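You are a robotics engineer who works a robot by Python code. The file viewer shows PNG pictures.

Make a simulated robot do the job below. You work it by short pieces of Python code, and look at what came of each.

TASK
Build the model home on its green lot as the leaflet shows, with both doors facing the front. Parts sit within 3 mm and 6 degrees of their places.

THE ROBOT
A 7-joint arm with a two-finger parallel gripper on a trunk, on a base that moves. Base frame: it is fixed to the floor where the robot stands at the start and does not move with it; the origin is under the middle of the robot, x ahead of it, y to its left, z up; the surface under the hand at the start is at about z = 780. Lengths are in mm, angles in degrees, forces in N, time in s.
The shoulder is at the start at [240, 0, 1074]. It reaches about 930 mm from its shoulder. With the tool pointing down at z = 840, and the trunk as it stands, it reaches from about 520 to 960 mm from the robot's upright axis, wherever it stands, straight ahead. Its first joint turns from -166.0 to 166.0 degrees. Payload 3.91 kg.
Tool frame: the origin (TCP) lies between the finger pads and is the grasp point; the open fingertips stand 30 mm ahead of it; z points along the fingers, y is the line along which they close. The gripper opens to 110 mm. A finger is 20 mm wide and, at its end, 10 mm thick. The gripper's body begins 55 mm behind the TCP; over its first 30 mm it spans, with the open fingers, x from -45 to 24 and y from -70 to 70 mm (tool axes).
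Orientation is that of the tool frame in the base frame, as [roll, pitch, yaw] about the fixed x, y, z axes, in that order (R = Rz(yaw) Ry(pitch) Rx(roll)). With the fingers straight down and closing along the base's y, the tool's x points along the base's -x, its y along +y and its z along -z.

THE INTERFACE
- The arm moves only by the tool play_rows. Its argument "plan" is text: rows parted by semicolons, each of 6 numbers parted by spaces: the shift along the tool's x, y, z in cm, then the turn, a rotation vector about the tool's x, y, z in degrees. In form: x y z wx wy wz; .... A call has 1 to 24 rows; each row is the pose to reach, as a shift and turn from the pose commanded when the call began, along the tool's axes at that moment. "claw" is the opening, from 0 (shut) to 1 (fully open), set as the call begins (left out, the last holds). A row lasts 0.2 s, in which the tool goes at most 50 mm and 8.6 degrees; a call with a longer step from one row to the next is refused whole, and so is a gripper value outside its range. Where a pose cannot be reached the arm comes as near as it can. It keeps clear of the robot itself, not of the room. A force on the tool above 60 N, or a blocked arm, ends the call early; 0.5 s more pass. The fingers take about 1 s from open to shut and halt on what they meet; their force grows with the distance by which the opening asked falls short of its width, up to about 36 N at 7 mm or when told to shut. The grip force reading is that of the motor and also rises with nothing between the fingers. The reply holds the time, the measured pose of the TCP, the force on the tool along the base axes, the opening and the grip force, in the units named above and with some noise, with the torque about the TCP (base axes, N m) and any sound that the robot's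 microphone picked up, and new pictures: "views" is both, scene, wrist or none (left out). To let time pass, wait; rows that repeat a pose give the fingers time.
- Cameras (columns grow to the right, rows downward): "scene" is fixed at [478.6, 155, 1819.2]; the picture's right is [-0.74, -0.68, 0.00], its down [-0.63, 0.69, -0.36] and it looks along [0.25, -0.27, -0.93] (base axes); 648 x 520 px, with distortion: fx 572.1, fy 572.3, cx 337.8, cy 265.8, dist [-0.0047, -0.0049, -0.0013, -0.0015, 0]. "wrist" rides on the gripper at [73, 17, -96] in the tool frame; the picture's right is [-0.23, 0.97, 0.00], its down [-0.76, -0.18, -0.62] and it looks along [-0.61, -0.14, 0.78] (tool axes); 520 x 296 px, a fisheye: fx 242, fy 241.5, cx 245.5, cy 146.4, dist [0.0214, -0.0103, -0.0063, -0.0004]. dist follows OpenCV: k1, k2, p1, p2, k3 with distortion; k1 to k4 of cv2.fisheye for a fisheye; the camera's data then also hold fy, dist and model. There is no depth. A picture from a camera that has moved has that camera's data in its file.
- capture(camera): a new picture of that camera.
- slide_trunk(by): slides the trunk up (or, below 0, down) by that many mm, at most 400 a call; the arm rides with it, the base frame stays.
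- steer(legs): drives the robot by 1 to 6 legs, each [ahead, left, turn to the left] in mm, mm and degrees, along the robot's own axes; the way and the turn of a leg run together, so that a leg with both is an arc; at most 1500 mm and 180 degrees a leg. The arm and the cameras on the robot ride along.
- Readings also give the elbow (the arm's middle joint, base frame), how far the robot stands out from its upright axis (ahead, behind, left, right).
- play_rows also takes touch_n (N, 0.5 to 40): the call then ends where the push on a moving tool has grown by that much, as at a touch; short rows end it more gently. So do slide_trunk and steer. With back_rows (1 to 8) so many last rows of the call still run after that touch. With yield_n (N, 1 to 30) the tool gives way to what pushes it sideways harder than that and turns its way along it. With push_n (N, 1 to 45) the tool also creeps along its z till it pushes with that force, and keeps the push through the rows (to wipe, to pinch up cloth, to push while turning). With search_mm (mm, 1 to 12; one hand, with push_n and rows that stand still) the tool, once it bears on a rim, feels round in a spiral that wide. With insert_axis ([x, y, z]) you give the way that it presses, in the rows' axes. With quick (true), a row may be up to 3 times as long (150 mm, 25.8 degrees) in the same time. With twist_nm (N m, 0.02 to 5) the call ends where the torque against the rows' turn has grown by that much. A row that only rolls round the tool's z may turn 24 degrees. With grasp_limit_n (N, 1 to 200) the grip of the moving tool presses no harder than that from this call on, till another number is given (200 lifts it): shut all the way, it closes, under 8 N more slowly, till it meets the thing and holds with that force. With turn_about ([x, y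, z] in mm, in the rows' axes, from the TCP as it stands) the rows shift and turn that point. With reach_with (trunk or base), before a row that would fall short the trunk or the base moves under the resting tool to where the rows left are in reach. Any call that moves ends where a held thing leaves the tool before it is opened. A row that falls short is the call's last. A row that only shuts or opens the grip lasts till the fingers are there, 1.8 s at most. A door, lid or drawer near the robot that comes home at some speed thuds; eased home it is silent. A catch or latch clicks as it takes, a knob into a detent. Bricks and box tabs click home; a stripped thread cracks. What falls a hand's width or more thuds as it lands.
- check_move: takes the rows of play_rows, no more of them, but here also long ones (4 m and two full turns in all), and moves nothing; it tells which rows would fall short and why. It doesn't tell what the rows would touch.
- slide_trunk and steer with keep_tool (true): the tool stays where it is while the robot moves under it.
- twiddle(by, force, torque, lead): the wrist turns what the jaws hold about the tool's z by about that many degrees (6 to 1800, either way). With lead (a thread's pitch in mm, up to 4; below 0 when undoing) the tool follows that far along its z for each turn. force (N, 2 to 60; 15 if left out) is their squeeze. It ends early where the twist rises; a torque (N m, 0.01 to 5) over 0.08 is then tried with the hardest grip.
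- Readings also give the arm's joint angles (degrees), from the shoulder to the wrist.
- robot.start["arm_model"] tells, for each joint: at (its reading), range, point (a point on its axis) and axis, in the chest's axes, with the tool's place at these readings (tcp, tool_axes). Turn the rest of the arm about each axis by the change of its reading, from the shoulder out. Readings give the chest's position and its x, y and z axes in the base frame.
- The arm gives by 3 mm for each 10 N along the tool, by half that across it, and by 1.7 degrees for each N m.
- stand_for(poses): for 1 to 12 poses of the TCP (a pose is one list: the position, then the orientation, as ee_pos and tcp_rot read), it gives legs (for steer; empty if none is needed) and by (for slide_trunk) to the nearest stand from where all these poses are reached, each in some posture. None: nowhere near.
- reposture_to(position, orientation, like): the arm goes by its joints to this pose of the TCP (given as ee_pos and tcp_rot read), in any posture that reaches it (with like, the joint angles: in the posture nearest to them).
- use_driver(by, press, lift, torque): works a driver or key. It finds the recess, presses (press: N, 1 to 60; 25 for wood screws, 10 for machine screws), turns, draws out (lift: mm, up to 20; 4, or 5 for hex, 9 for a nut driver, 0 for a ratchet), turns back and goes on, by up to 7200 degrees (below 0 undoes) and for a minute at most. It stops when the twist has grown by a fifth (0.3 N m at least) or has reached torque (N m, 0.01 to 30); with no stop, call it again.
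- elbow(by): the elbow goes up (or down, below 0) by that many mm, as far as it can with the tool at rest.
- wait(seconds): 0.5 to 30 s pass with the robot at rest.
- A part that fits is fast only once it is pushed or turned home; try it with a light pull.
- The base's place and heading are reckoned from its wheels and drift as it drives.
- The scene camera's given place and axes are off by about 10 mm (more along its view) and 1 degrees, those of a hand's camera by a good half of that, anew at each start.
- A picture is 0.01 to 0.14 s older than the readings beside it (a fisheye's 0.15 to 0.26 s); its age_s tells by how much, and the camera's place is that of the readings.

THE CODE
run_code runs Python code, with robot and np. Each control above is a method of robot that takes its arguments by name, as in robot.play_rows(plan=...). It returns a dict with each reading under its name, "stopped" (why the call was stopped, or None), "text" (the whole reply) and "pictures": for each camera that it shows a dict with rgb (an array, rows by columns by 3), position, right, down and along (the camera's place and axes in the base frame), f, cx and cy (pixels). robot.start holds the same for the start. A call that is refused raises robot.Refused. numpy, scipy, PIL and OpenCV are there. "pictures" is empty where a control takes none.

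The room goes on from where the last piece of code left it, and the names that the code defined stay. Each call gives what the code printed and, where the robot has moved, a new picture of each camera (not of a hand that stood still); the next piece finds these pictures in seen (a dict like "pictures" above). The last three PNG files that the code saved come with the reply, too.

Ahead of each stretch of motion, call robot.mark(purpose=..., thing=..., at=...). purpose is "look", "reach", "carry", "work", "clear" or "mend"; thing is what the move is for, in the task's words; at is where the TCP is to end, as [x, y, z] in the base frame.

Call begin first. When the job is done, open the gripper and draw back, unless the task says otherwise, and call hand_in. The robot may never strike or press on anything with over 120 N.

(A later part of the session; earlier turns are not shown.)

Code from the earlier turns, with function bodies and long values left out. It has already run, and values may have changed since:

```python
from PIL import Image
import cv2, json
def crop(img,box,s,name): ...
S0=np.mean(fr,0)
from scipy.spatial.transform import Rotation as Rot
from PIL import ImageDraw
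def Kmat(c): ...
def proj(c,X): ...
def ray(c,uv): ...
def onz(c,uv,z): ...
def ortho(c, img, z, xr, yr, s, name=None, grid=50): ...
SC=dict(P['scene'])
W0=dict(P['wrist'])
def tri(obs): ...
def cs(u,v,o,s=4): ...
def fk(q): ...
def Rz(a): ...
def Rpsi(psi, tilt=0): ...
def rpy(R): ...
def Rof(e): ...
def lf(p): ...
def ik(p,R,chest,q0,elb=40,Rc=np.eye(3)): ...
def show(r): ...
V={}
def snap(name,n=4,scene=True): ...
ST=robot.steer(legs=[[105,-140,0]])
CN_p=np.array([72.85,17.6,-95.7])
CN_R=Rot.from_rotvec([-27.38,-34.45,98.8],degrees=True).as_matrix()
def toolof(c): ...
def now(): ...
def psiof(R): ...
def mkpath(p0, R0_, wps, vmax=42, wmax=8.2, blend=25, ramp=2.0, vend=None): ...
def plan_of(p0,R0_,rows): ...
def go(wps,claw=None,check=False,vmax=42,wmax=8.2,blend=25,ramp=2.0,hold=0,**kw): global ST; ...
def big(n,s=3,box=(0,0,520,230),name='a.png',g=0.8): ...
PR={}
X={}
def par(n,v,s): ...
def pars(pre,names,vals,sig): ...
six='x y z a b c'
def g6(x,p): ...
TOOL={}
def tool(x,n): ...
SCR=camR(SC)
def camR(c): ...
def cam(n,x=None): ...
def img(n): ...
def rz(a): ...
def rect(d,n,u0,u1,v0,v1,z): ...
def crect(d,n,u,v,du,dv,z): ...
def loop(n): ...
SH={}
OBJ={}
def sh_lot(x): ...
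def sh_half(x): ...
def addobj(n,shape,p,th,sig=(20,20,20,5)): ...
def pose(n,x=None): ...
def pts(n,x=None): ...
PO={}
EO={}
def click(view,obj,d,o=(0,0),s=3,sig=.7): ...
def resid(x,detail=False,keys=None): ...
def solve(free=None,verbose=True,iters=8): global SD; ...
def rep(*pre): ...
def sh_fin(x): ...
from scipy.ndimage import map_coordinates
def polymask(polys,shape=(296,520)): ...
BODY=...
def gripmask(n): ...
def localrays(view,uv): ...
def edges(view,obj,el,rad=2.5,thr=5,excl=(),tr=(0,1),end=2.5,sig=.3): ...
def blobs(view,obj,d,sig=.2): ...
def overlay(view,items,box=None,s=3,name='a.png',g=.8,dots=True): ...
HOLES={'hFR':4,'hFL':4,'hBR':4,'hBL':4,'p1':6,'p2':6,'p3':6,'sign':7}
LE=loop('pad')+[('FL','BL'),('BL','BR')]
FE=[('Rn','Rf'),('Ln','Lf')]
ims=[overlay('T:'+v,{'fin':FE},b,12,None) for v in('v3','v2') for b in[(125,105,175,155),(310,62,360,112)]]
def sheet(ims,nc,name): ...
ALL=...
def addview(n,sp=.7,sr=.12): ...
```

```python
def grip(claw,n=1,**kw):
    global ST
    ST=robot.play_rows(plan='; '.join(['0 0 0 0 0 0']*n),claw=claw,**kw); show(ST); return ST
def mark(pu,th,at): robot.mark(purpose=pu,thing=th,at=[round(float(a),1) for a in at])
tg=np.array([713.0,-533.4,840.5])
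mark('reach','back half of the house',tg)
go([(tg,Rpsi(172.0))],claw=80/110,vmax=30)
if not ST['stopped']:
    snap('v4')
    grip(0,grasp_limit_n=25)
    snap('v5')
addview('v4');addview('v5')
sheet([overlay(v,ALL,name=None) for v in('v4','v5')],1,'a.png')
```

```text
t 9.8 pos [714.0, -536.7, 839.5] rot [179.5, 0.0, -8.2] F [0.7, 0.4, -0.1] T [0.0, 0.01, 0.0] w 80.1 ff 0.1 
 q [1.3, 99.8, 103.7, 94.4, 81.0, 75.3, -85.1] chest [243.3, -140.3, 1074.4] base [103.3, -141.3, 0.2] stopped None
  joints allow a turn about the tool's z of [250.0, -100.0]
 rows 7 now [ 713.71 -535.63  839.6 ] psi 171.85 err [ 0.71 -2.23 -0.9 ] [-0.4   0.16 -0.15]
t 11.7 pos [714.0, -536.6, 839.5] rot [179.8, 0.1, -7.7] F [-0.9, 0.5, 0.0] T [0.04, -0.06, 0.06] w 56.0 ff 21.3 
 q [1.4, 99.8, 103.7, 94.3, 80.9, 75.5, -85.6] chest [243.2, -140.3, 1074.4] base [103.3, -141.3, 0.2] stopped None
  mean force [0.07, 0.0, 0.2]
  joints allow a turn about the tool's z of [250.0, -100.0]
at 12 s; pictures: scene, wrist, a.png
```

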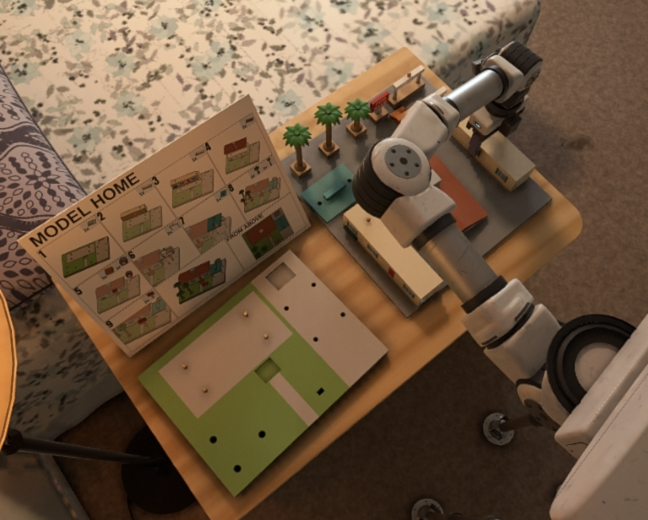

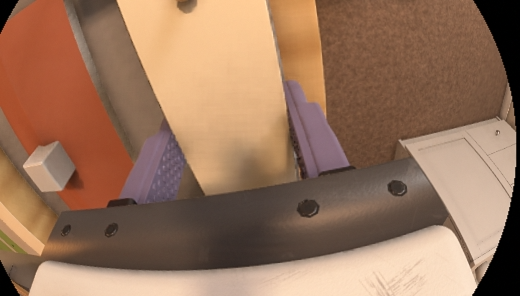

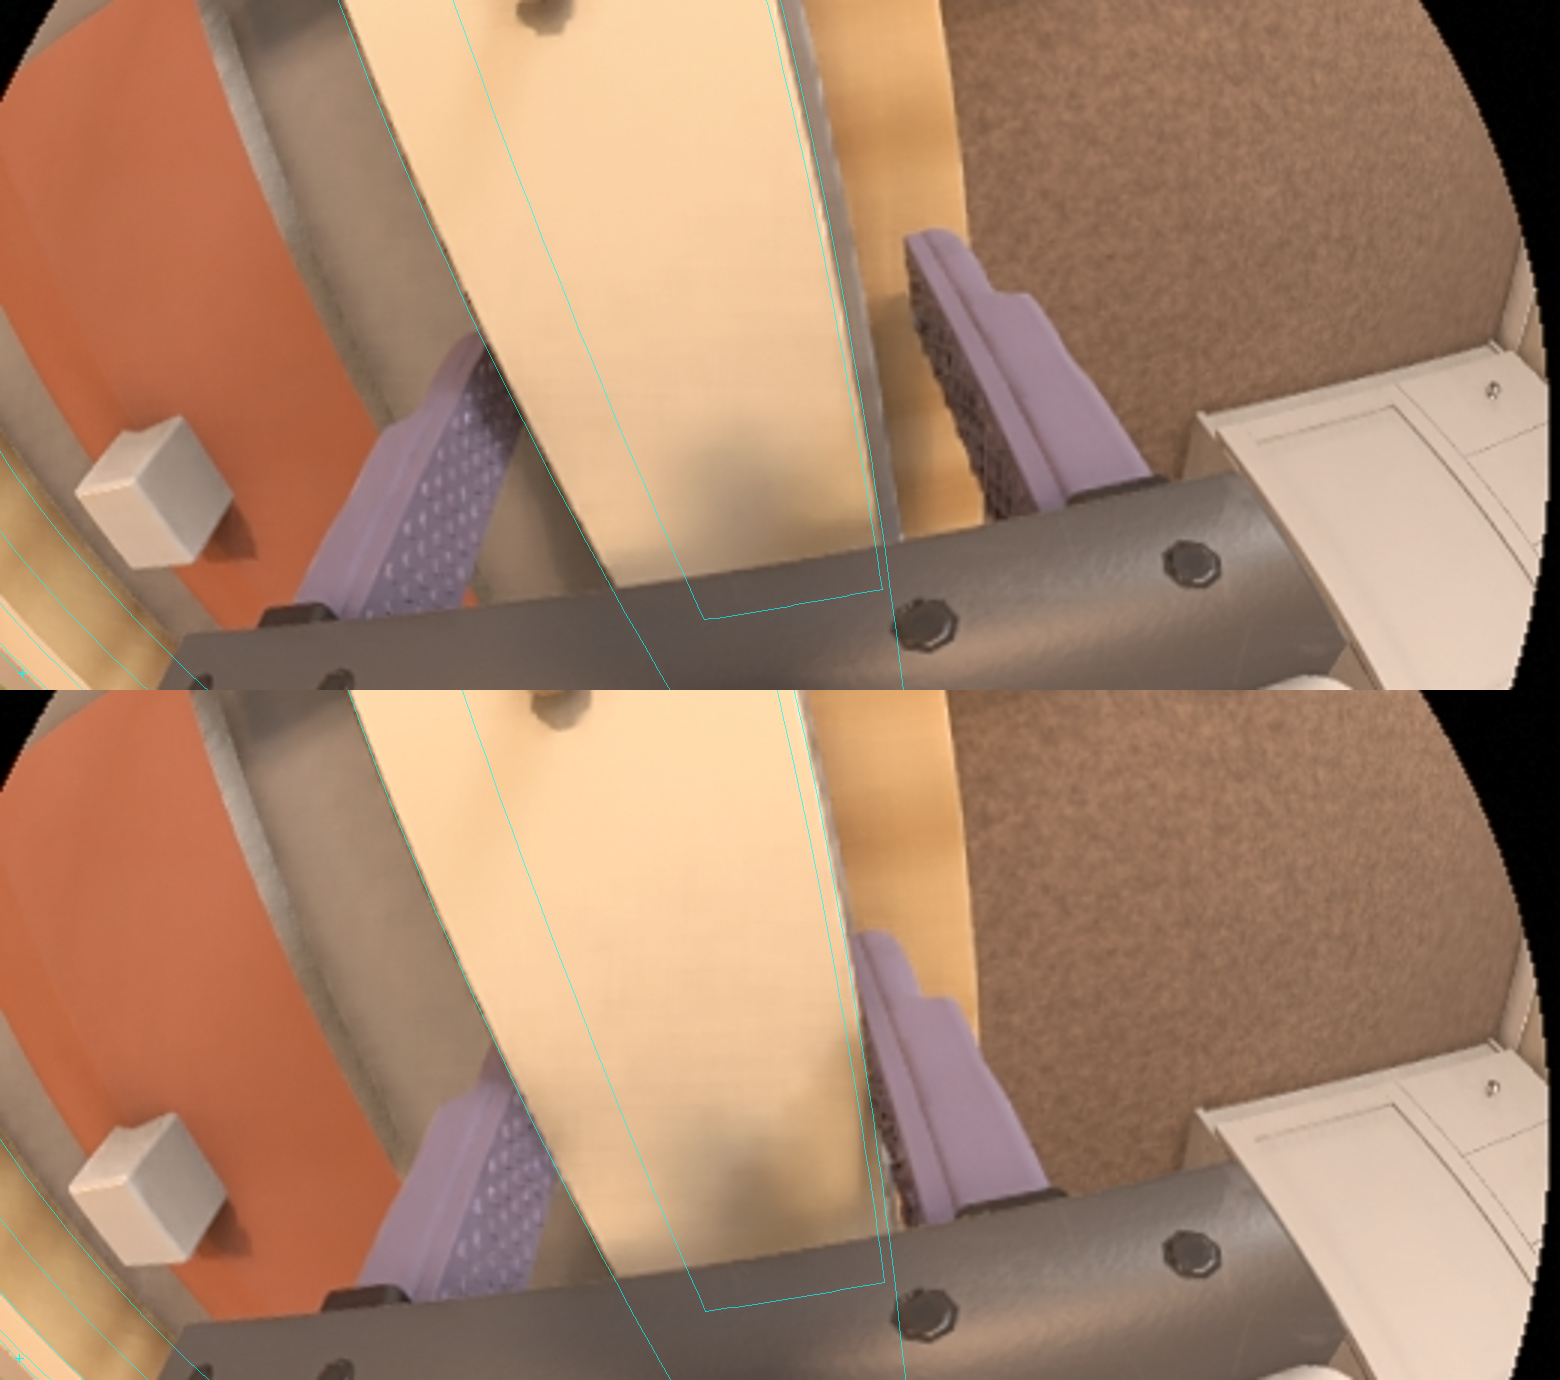

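```python
edges('v4','bh',[('FL','BL'),('BR','FR')],rad=3.5)
solve(verbose=False)
def hold(name,obj,view,sig=(1.5,.4,1.5,.3,.8,.3),center=True):
    p,R=tool(X,view); po,Ro=pose(obj); rel=R.T@(po-p)
    if center: rel[1]=0
    Rr=R.T@Ro; 
    if center:
        # square the part to the pads
        k=np.abs(Rr[1]).argmax(); a=Rr[:,k]*np.sign(Rr[1,k]); Rr=Rot.from_rotvec(np.cross(a,[0,1,0])).as_matrix()@Rr
    OBJ[name]=dict(shape=OBJ[obj]['shape'],R=Rr); pars(name+'.',six,list(rel)+[0,0,0],sig)
def heldat(name,view):
    def fn(x):
        p,R=tool(x,view); q,Q=pose(name,x); return p+R@q,R@Q
    OBJ[name+'@'+view]=dict(shape=OBJ[name]['shape'],fn=fn); return name+'@'+view
def lotp(u,v,z=0):
    p,R=pose('lot'); return p+R@[u,v,z]
def toolfor(name,po,Ro):
    q,Q=pose(name); R=Ro@Q.T; return po-R@q,R
hold('bhH','bh','v5'); rep('bhH.','v4.')
tgt=lambda dz:toolfor('bhH',lotp(X['lot_pu']+28.15,X['lot_pv'],44+dz),rz(X['lot.t']-90))
p,R=tgt(19); print(p,psiof(R))
p0,Ra=now()
mark('carry','back half of the house',tgt(0)[0])
go([(p0+[0,0,95],Ra),(p+[-8,0,65],R),(p,R)],blend=50)
snap('v6'); addview('v6'); o=heldat('bhH','v6')
HE=loop('')+loop('b')+[('peg','pegb')]
overlay('v6',{'lot':ALL['lot'],o:HE},name='a.png')
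overlay('S:v6',{'lot':ALL['lot'],o:HE},(120,230,410,500),4,'b.png')
```

```text
bhH. x=-0.70(0.00) y=0.00(0.00) z=4.34(0.00) a=0.00(0.00) b=0.00(0.00) c=0.00(0.00)
v4. x=-0.04(0.70) y=-0.28(0.51) z=1.01(0.55) a=0.01(0.12) b=-0.02(0.12) c=0.03(0.16)
[807.6  123.64 868.42] 86.61986209167725
t 16.6 pos [808.7, 123.0, 867.4] rot [-179.7, -0.2, -93.5] F [0.4, 0.3, -1.6] T [0.0, -0.04, 0.01] w 56.0 ff 21.3 
 q [-77.4, 92.1, 92.1, 95.9, 88.1, 87.3, 75.2] chest [243.4, -140.2, 1074.5] base [103.3, -141.3, 0.2] stopped None
  joints allow a turn about the tool's z of [90.0, -260.0]
 rows 22 now [809.63 122.51 867.05] psi 86.55 err [ 2.03 -1.13 -1.37] [-0.17 -0.34 -0.07]
at 17 s; pictures: scene, wrist, a.png, b.png
```

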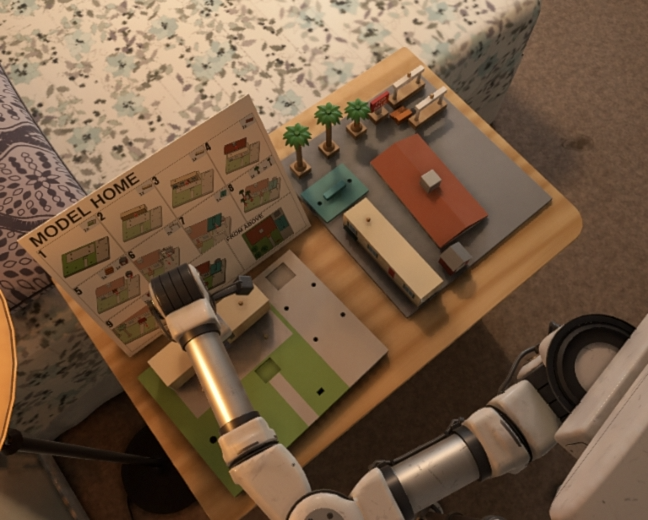

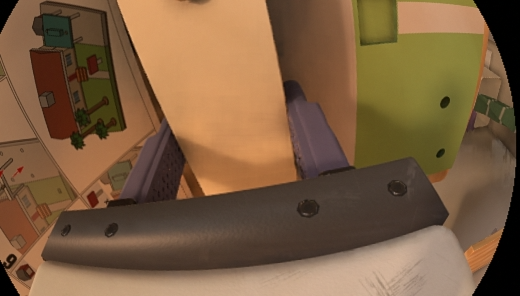

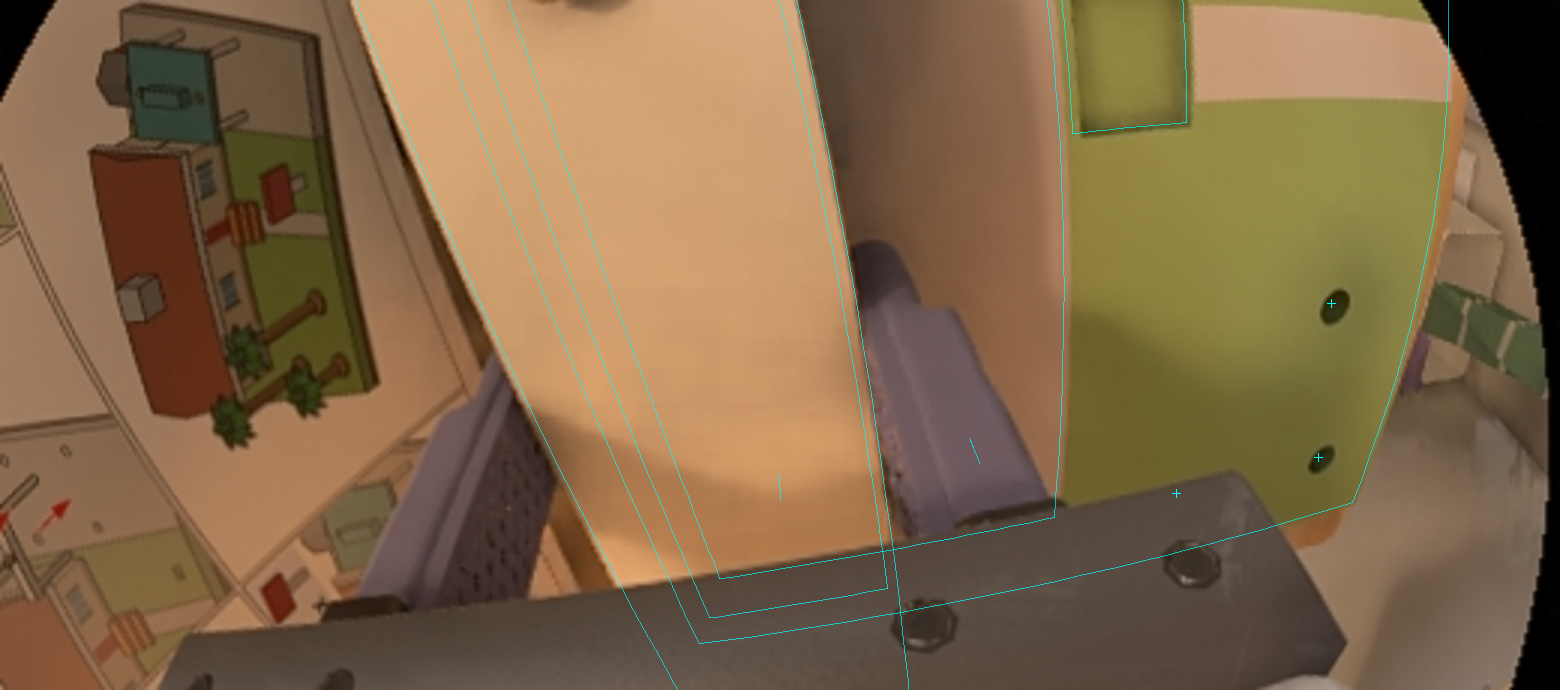

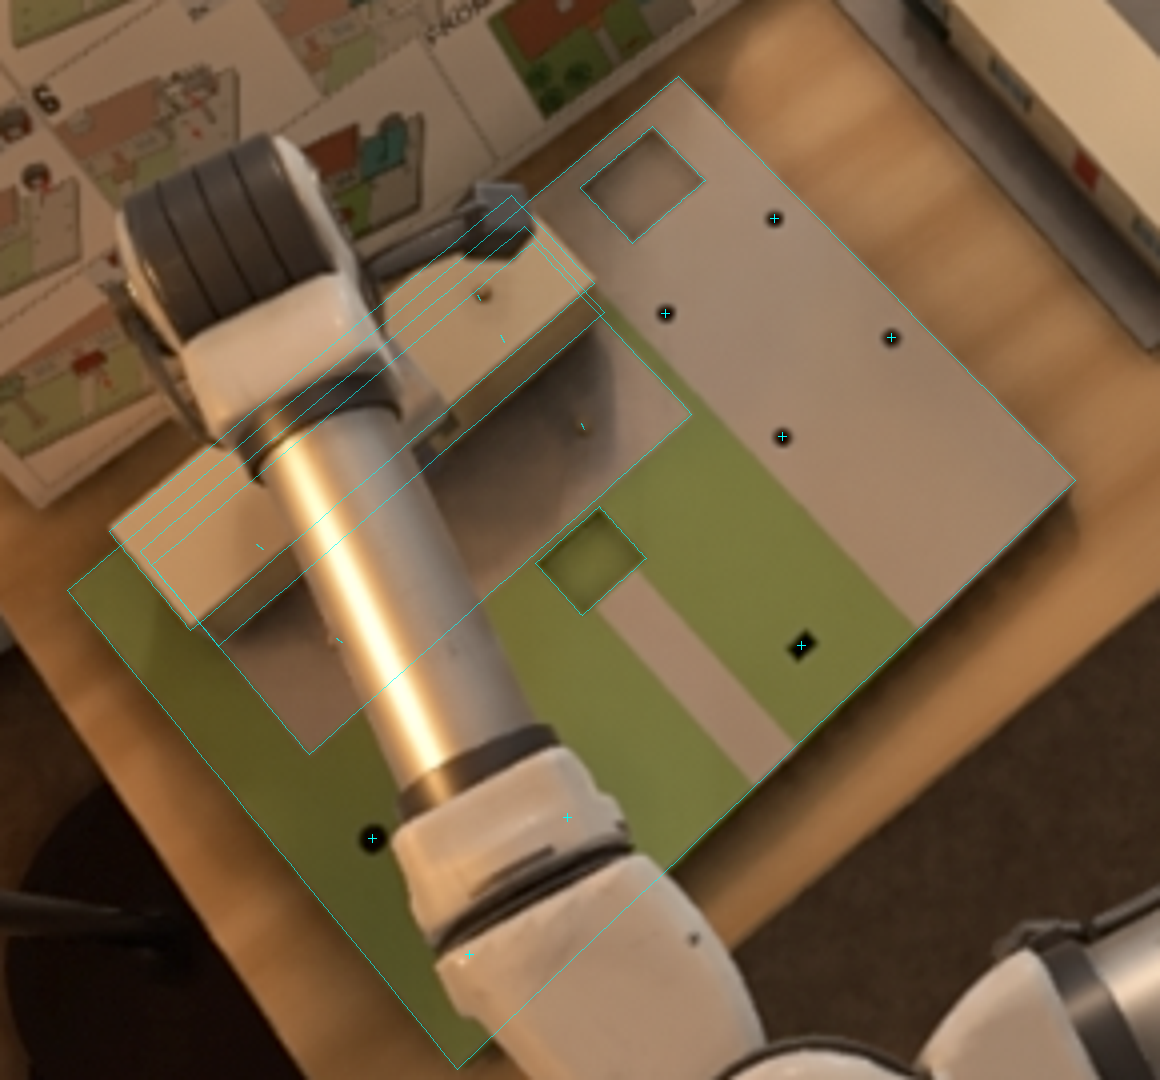

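```python
for it in range(2):
    edges('v6','lot',[('padFR','padFL'),('stFR','stFL'),('stFL','stBL')],rad=3.5); blobs('v6','lot',{'p2':6,'p3':6},sig=.3)
    edges('v6',o,[('FL','BL'),('BR','FR')],rad=2.5)
    edges('S:v6',o,[('FR','FL')]); edges('S:v6',o,[('BL','BR')],tr=(.45,1))
    edges('S:v6',o,[('FR','BR')],tr=(0,.25),rad=2); edges('S:v6',o,[('BR','FR')],tr=(0,.3),rad=2); edges('S:v6',o,[('FL','BL')],tr=(0,.25),rad=2)
    solve(verbose=it==1)
rep('S.','H.','fin_','v1.','v2.','v3.','v4.','v6.','lot.','bhH.')
def inlot(o):
    p,R=pose(o); q,Q=pose('lot'); return Q.T@(p-q),Rot.from_matrix(Q.T@R).as_euler('xyz',degrees=True)
print(inlot(o),X['lot_pu']+28.15,X['lot_pv'])
overlay('S:v6',{'lot':loop('pad'),o:HE},(135,265,305,425),7,'b.png')
```

```text
pt ('start', 'lot', 'FR') [-1.87  0.17]
  pt ('start', 'fh', 'FL') [-1.61 -0.18]
  pt ('v2', 'fh', 'BL') [-2.07 -0.54]
  edge ('start', 'lot', 'shedBL', 'shedBR') 10 1.65
rms 0.2
S. x=5.25(3.42) y=-1.61(2.70) z=1.70(3.22) a=0.07(0.13) b=0.52(0.19) c=0.97(0.10) f=0.02(0.00)
H. x=-7.82(0.51) y=3.88(0.30) z=1.96(0.94) a=-0.49(0.13) b=0.23(0.14) c=0.23(0.13) f=0.10(0.00) cx=-0.06(0.61) cy=0.38(0.53)
fin_ w=9.81(0.15) z=30.27(0.65) g=0.48(0.35)
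v1. x=-0.19(0.53) y=-0.03(0.57) z=-0.27(0.40) a=-0.11(0.08) b=0.02(0.09) c=0.08(0.11)
v2. x=-0.95(0.50) y=1.21(0.48) z=0.12(0.43) a=0.13(0.10) b=0.17(0.10) c=-0.53(0.11)
v3. x=0.72(0.63) y=-0.43(0.50) z=-0.48(0.49) a=0.01(0.10) b=-0.08(0.11) c=0.15(0.12)
v4. x=-0.04(0.70) y=-0.27(0.50) z=1.19(0.54) a=0.01(0.12) b=-0.03(0.11) c=0.05(0.16)
v6. x=0.43(0.53) y=-0.49(0.56) z=-0.42(0.50) a=0.05(0.11) b=-0.06(0.11) c=-0.03(0.13)
lot. x=714.41(0.56) y=94.05(0.57) z=801.56(1.02) t=-3.33(0.10)
bhH. x=-0.16(0.50) y=-0.22(0.21) z=2.96(0.90) a=0.10(0.29) b=-0.14(0.44) c=-0.02(0.18)
(array([94.1 , 33.64, 62.11]), array([  0.51,   0.04, -90.13])) 90.46766458195064 35.957565610201954
at 17 s; pictures: b.png
```

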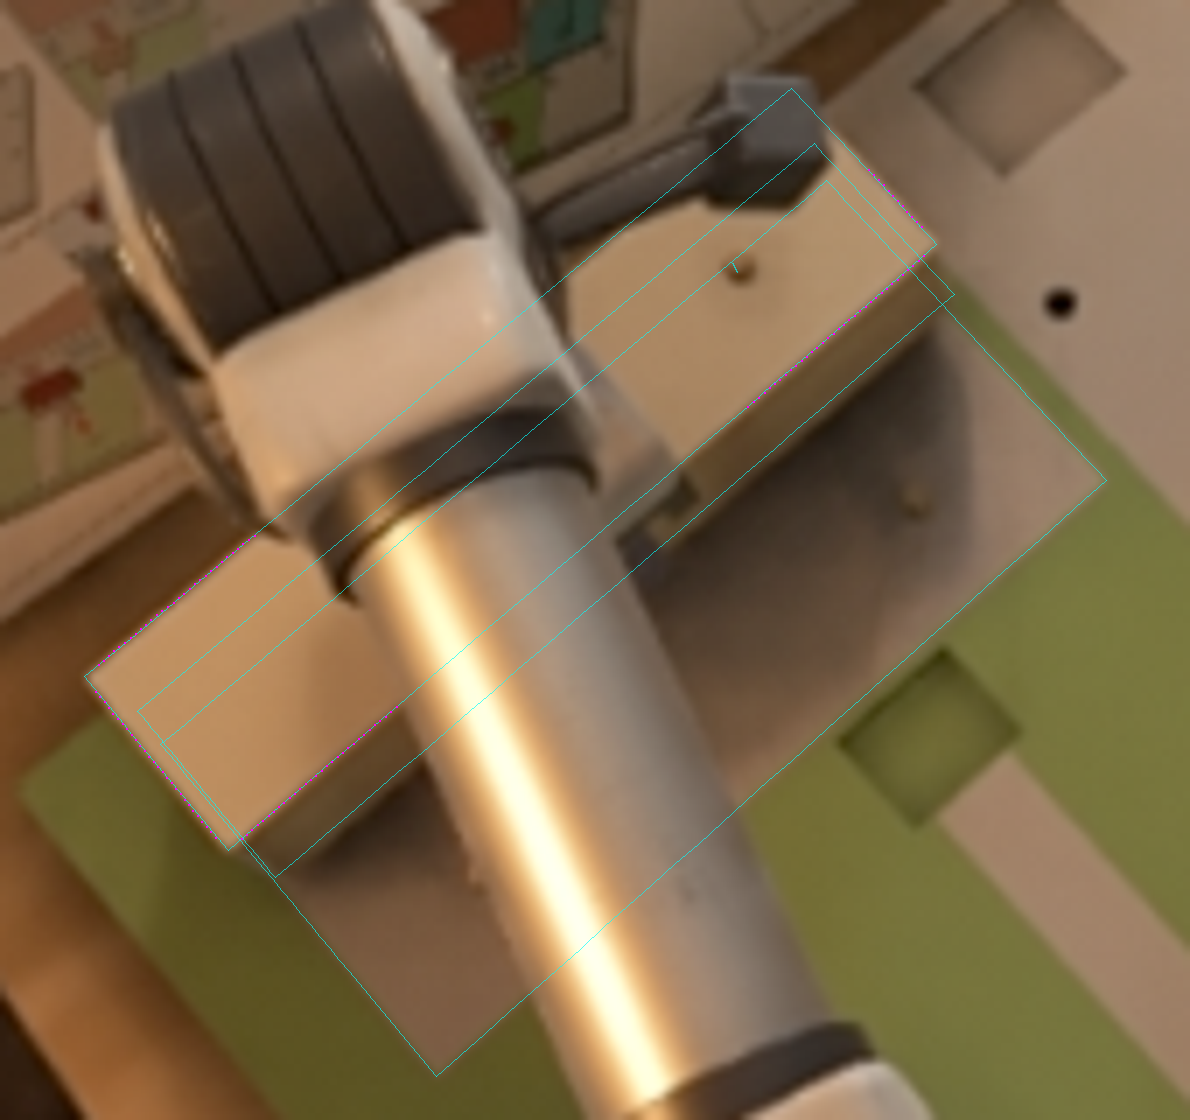

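```python
def unerr(view,p,R):
    dp,dR=g6(X,view+'.'); return p-dp,dR.T@R
mark('carry','back half of the house',tgt(0)[0])
go([unerr('v6',*tgt(12.5))],vmax=5)
snap('v7'); addview('v7'); o=heldat('bhH','v7')
def meas_bh(v,o):
  for it in range(2):
    edges(v,'lot',[('padFR','padFL'),('stFR','stFL'),('stFL','stBL')],rad=3.5); blobs(v,'lot',{'p2':6,'p3':6},sig=.3)
    edges(v,o,[('FL','BL'),('BR','FR')],rad=2.5); s='S:'+v
    edges(s,o,[('FR','FL')]); edges(s,o,[('BL','BR')],tr=(.45,1))
    edges(s,o,[('FR','BR')],tr=(0,.25),rad=2); edges(s,o,[('BR','FR')],tr=(0,.3),rad=2); edges(s,o,[('FL','BL')],tr=(0,.25),rad=2)
    solve(verbose=False,iters=4)
meas_bh('v7',o); rep('v7.'); print(inlot(o),X['lot_pu']+28.15,X['lot_pv'])
```

```text
t 17.9 pos [806.1, 125.9, 861.0] rot [179.8, -0.1, -93.6] F [-0.1, 0.5, -0.6] T [-0.03, -0.02, 0.04] w 56.0 ff 21.3 
 q [-77.7, 91.7, 92.8, 95.9, 88.4, 87.3, 75.4] chest [243.2, -140.3, 1074.4] base [103.3, -141.3, 0.2] stopped None
  joints allow a turn about the tool's z of [90.0, -260.0]
 rows 4 now [806.81 124.97 862.13] psi 86.58 err [ 0.65 -0.06  0.69] [ 0.16  0.01 -0.1 ]
v7. x=-0.02(0.43) y=-0.62(0.44) z=-1.29(0.45) a=-0.00(0.10) b=-0.11(0.11) c=-0.04(0.12)
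(array([90.71, 35.62, 55.66]), array([  0.06,   0.36, -90.16])) 90.42340238993208 35.93285104693904
at 18 s; pictures: scene, wrist
```

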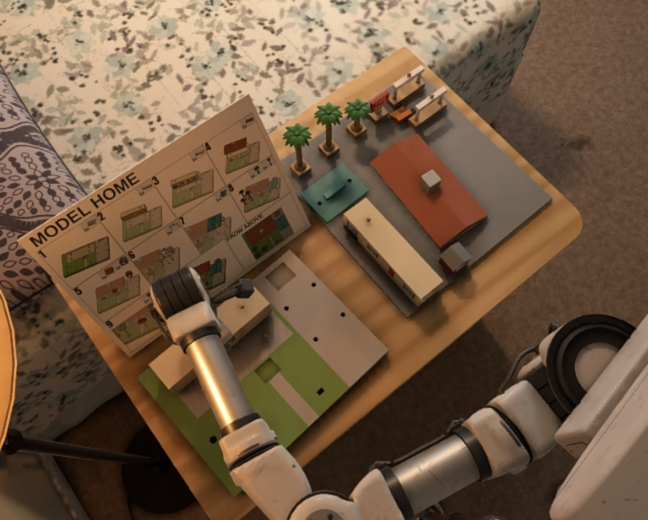

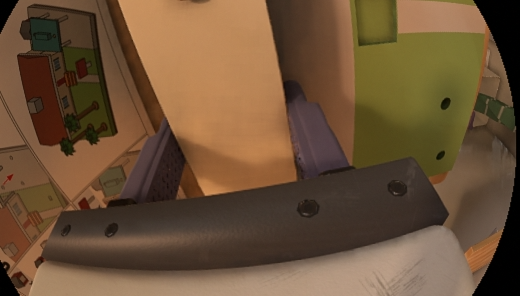

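```python
p0,Ra=now()
go([(p0+[-.2,.3,-16],Ra)],vmax=3,touch_n=7)
print(ST['text'][:300])
snap('v8'); addview('v8'); o=heldat('bhH','v8')
meas_bh('v8',o); rep('v8.'); print(inlot(o),X['lot_pu']+28.15,X['lot_pv'])
overlay('S:v8',{'lot':loop('pad'),o:HE},(135,265,305,425),6,'b.png')
```

```text
t 19.6 pos [806.1, 125.3, 855.1] rot [179.9, -0.4, -93.3] F [2.1, -1.4, 0.2] T [-0.06, -0.04, 0.09] w 56.0 ff 21.5 
 q [-77.8, 91.3, 93.2, 96.0, 88.7, 86.7, 75.4] chest [243.3, -140.4, 1074.4] base [103.3, -141.3, 0.2] stopped stopped in row 6: the force on the tool changed by as much as was asked; the commanded pose now lies on the row's line, as far along as the tool got
  joints allow a turn about the tool's z of [90.0, -260.0]
  stopped in row 6 the force on the tool changed by as much as was asked; the commanded pose now lies on the row's line, as far along as the tool got
 rows 8 now [807.04 125.46 855.84] psi 86.69 err [0.43 0.19 9.7 ] [-0.27 -0.1   0.11]
t: 19.6
ee_pos: [806.1, 125.3, 855.1]
tcp_rot: [179.9, -0.4, -93.3]
ft_force: [2.1, -1.4, 0.2]
wrist_torque: [-0.06, -0.04, 0.09]
gripper_width: 56.0
finger_force: 21.5
joint angles: [-77.8, 91.3, 93.2, 96.0, 88.7, 86.7, 75.4]
elbow: [451.7, 204.3, 1078.3]
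joints allow a turn about the tool's z of: 
v8. x=-0.48(0.38) y=-0.78(0.38) z=-0.73(0.42) a=-0.00(0.10) b=-0.05(0.11) c=0.03(0.11)
(array([90.34, 35.68, 49.65]), array([  0.16,   0.06, -89.98])) 90.40721488361362 35.92583605948848
at 20 s; pictures: scene, wrist, b.png
```

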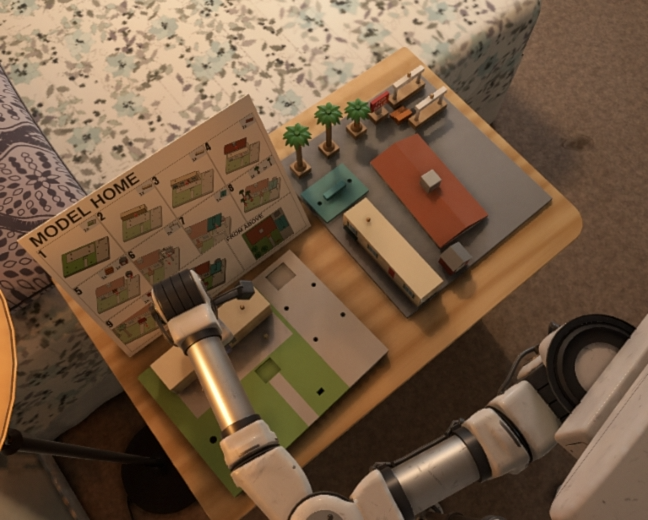

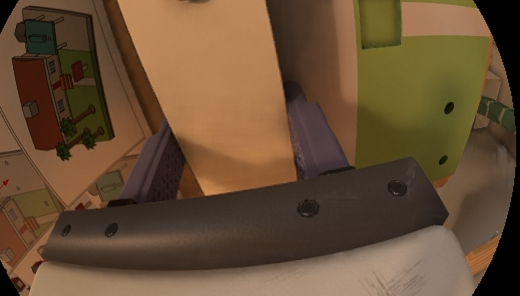

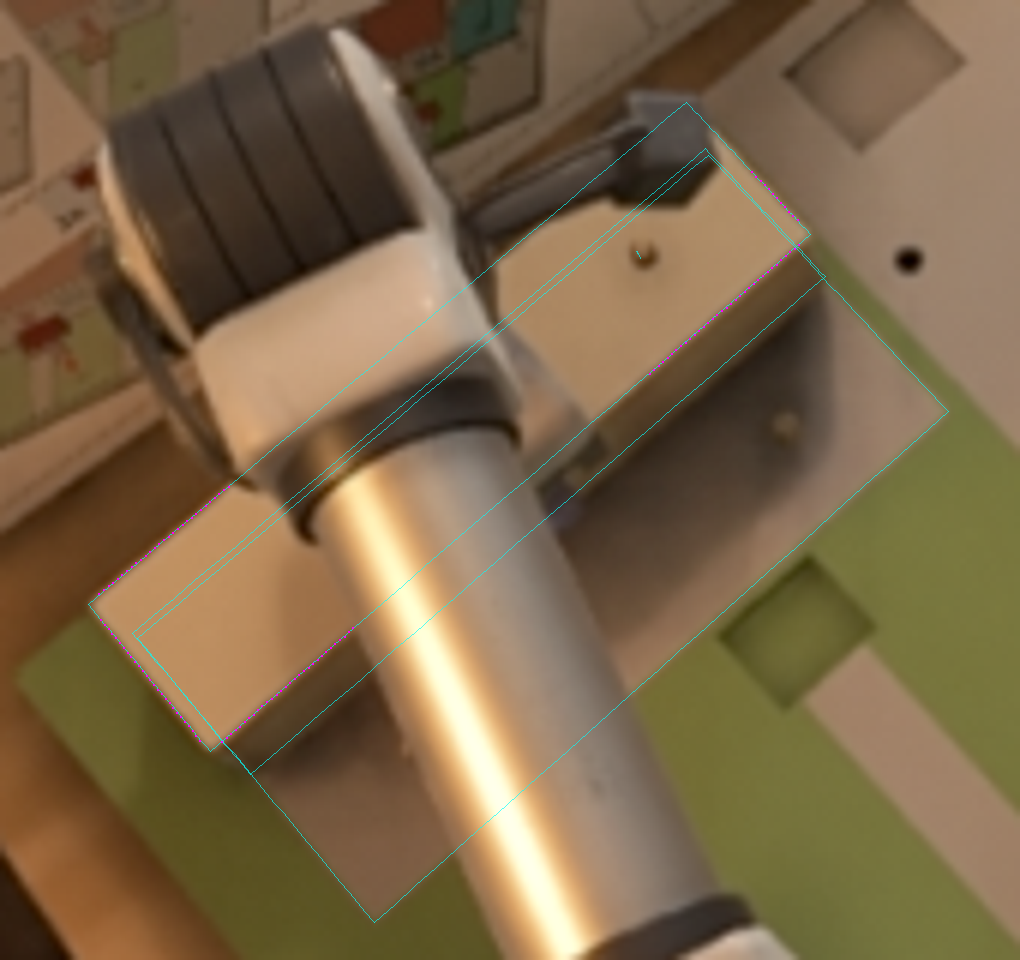

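```python
def T(**kw):
    return tri([(cam(k.replace('S_','S:')),v) for k,v in kw.items()])
c3=lambda u,v:cs(u,v,(0,0),3)
cS=lambda u,v:cs(u,v,(270,40),4)
print(T(S=cS(550,1105),start=cs(215,397,(0,0)),v1=c3(237,67),v2=c3(984,168)))
print(T(S=cS(1127,637),v3=c3(891,432)))
sheet([overlay('start',{},(5,90,75,150),10,None,dots=False),overlay('v1',{},(20,10,90,70),10,None,dots=False),overlay('v3',{},(0,60,70,120),10,None,dots=False),overlay('v6',{},(20,0,140,155),4.5,None,g=.6,dots=False).rotate(-90,expand=True)],2,'a.png')
```

```text
(array([ 588.17, -152.71,  782.83]), [array([-0.8,  0.8]), array([-0.6, -0.2]), array([-0.9, -0.4]), array([-1.8, -0.1])])
(array([ 535.91, -546.09,  782.25]), [array([ 0.3, -0.1]), array([-0.3, -0.2])])
at 20 s; pictures: a.png
```

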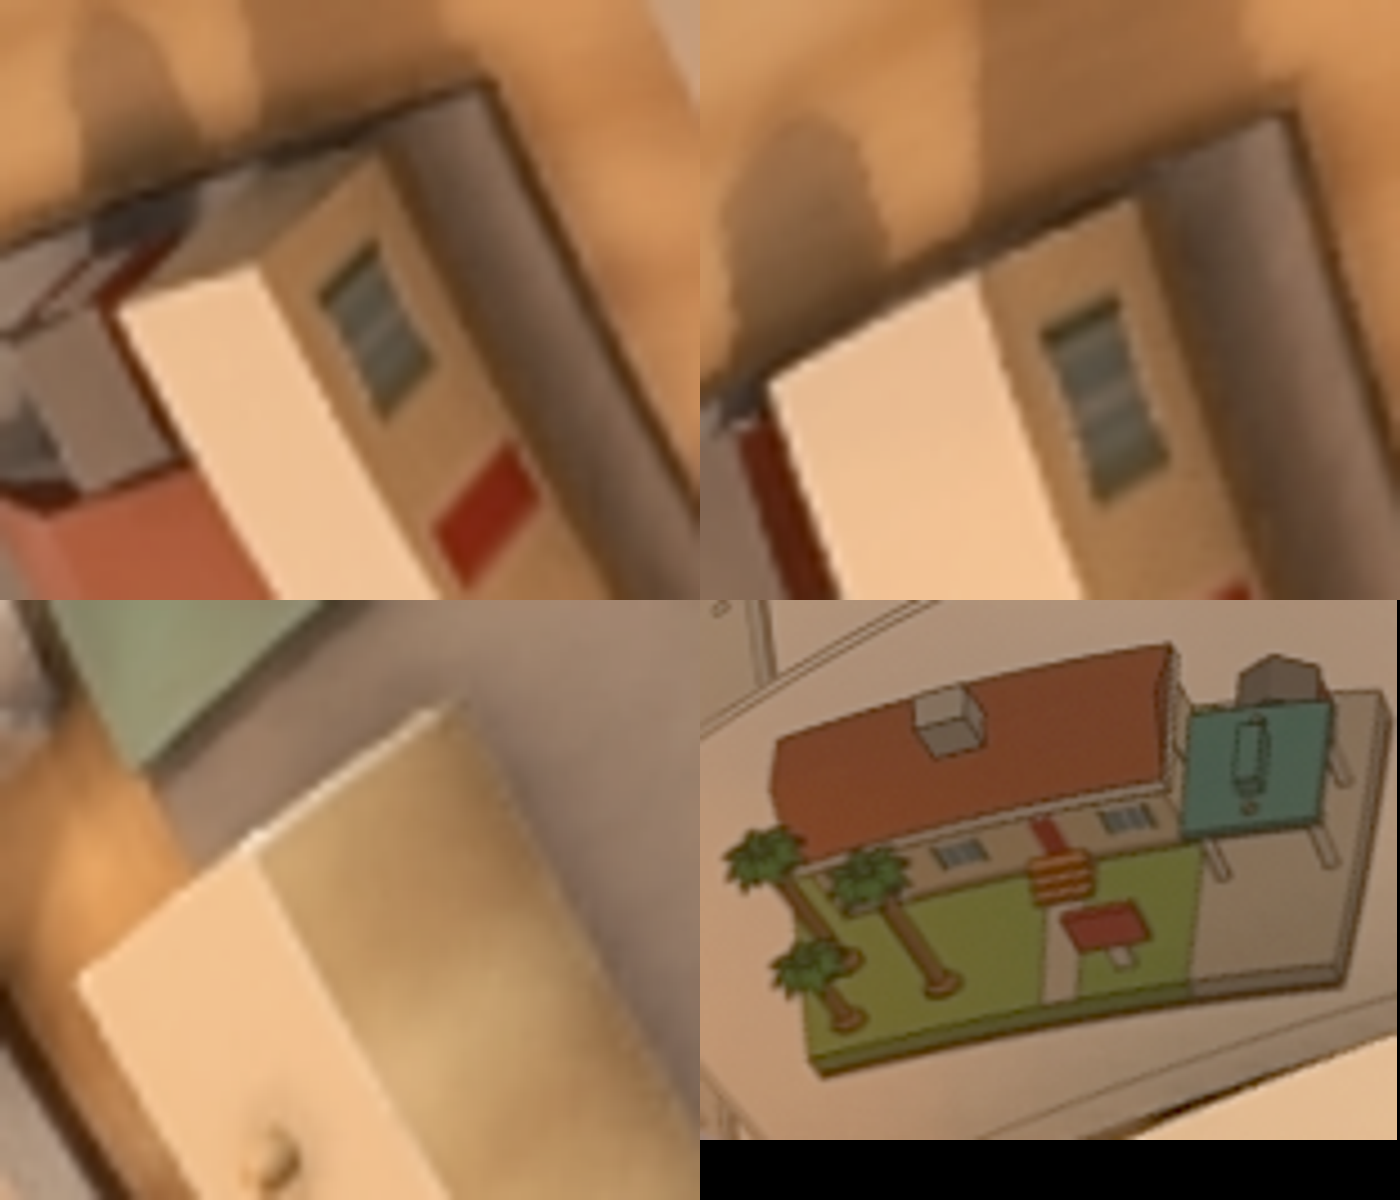

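```python
mark('work','back half of the house',now()[0])
def press(n=10,rows=3,**kw):
    global ST
    ST=robot.play_rows(plan='; '.join(['0 0 0 0 0 0']*rows),push_n=n,**kw); show(ST); print(now()[0])
press(12)
snap('v9'); addview('v9'); o=heldat('bhH','v9')
meas_bh('v9',o); rep('v9.'); print(inlot(o))
# peg heights
sheet([overlay('start',{'lot':[('peg'+k,'pegb'+k) for k in('FR','FL','BR','BL')]},(160,125,265,180),14,None,dots=False),overlay('start',{},(160,125,265,180),14,None,dots=False)],1,'a.png')
```

```text
t 20.4 pos [806.1, 125.3, 855.1] rot [179.9, -0.4, -93.3] F [2.4, -2.4, 10.7] T [-0.15, 0.05, 0.14] w 56.0 ff 21.4 
 q [-77.7, 91.2, 93.3, 95.8, 88.7, 86.7, 75.4] chest [242.8, -140.6, 1074.7] base [103.3, -141.3, 0.2] stopped None
  mean force [1.95, -1.58, 6.2]
  joints allow a turn about the tool's z of [90.0, -250.0]
[807.   125.47 855.83]
v9. x=-0.35(0.34) y=-0.63(0.35) z=-0.62(0.40) a=-0.00(0.10) b=-0.06(0.10) c=0.04(0.10)
(array([90.33, 35.71, 49.56]), array([  0.15,   0.05, -89.98]))
at 20 s; pictures: scene, wrist, a.png
```

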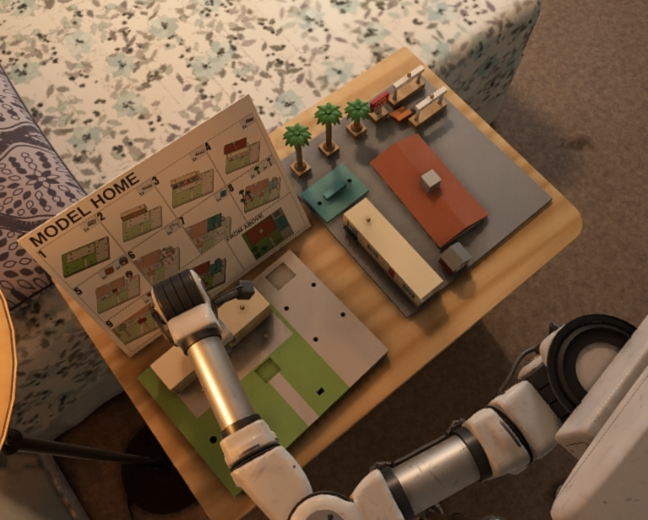

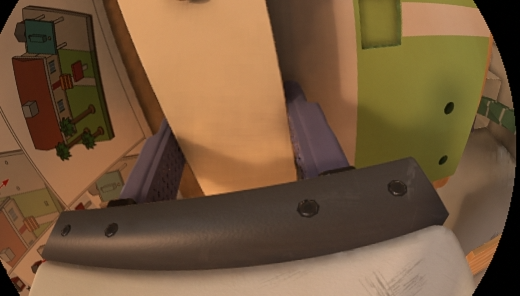

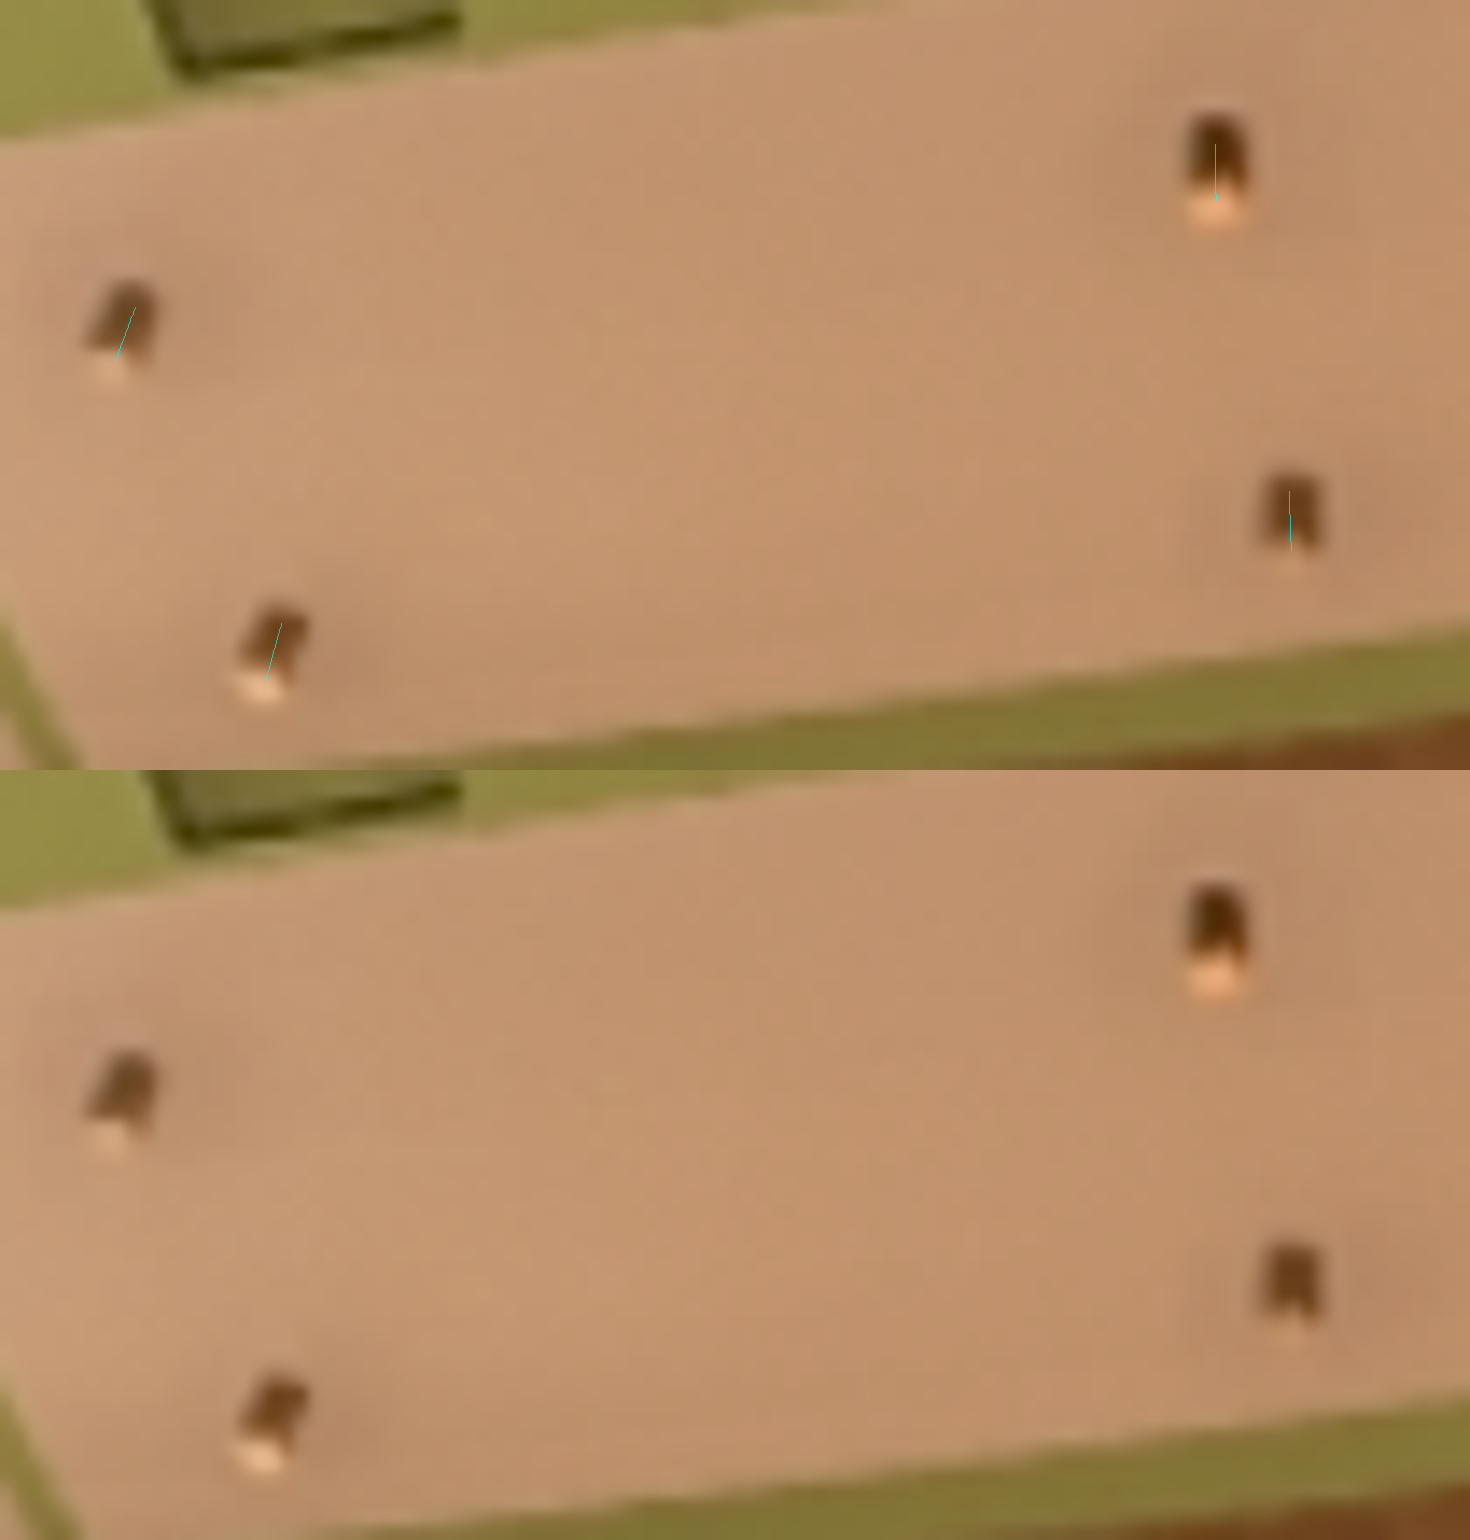

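```python
p0,Ra=now()
mark('clear','back half of the house',p0+[0,0,70])
grip(76/110)
pf,Rf=pose('fh')
tg=pf+[0,0,30+22]
mark('reach','front half of the house',pf+[0,0,24])
go([(p0+[0,0,85],Ra),(tg+[0,0,45],Rpsi(X['fh.t'])),(tg,Rpsi(X['fh.t']))],blend=35)
snap('v10'); addview('v10')
q,Q=pose(o); addobj('bhP','half',q,X['lot.t']-90)
for k in [k for k in PO if k[2][0]=='b']: PO.pop(k)
par('half_H',50,.5)
ALL.pop('bh'); ALL['bhP']=HE
overlay('v10',ALL,name='a.png')
overlay('S:v10',ALL,(120,230,410,500),4,'b.png')
```

```text
t 22.1 pos [806.1, 125.3, 855.2] rot [179.9, -0.4, -93.3] F [0.0, 0.4, 0.1] T [0.01, 0.01, 0.02] w 75.9 ff 0.1 
 q [-77.8, 91.3, 93.2, 96.0, 88.7, 86.6, 75.4] chest [243.2, -140.3, 1074.5] base [103.3, -141.3, 0.2] stopped None
  mean force [0.01, -0.57, -0.59]
  joints allow a turn about the tool's z of [90.0, -260.0]
t 25.9 pos [689.5, -220.6, 881.4] rot [-179.7, -0.3, 172.3] F [-0.2, -0.7, 0.7] T [-0.02, -0.02, 0.03] w 75.9 ff 0.0 
 q [-53.2, 92.9, 89.2, 132.3, 86.9, 88.5, 108.7] chest [243.3, -140.3, 1074.9] base [103.3, -141.3, 0.2] stopped None
  joints allow a turn about the tool's z of [60.0, -280.0]
 rows 17 now [ 687.91 -221.41  881.97] psi -7.60 err [-4.29  0.09 -6.2 ] [-0.31  0.4  -0.18]
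at 26 s; pictures: scene, wrist, a.png, b.png
```

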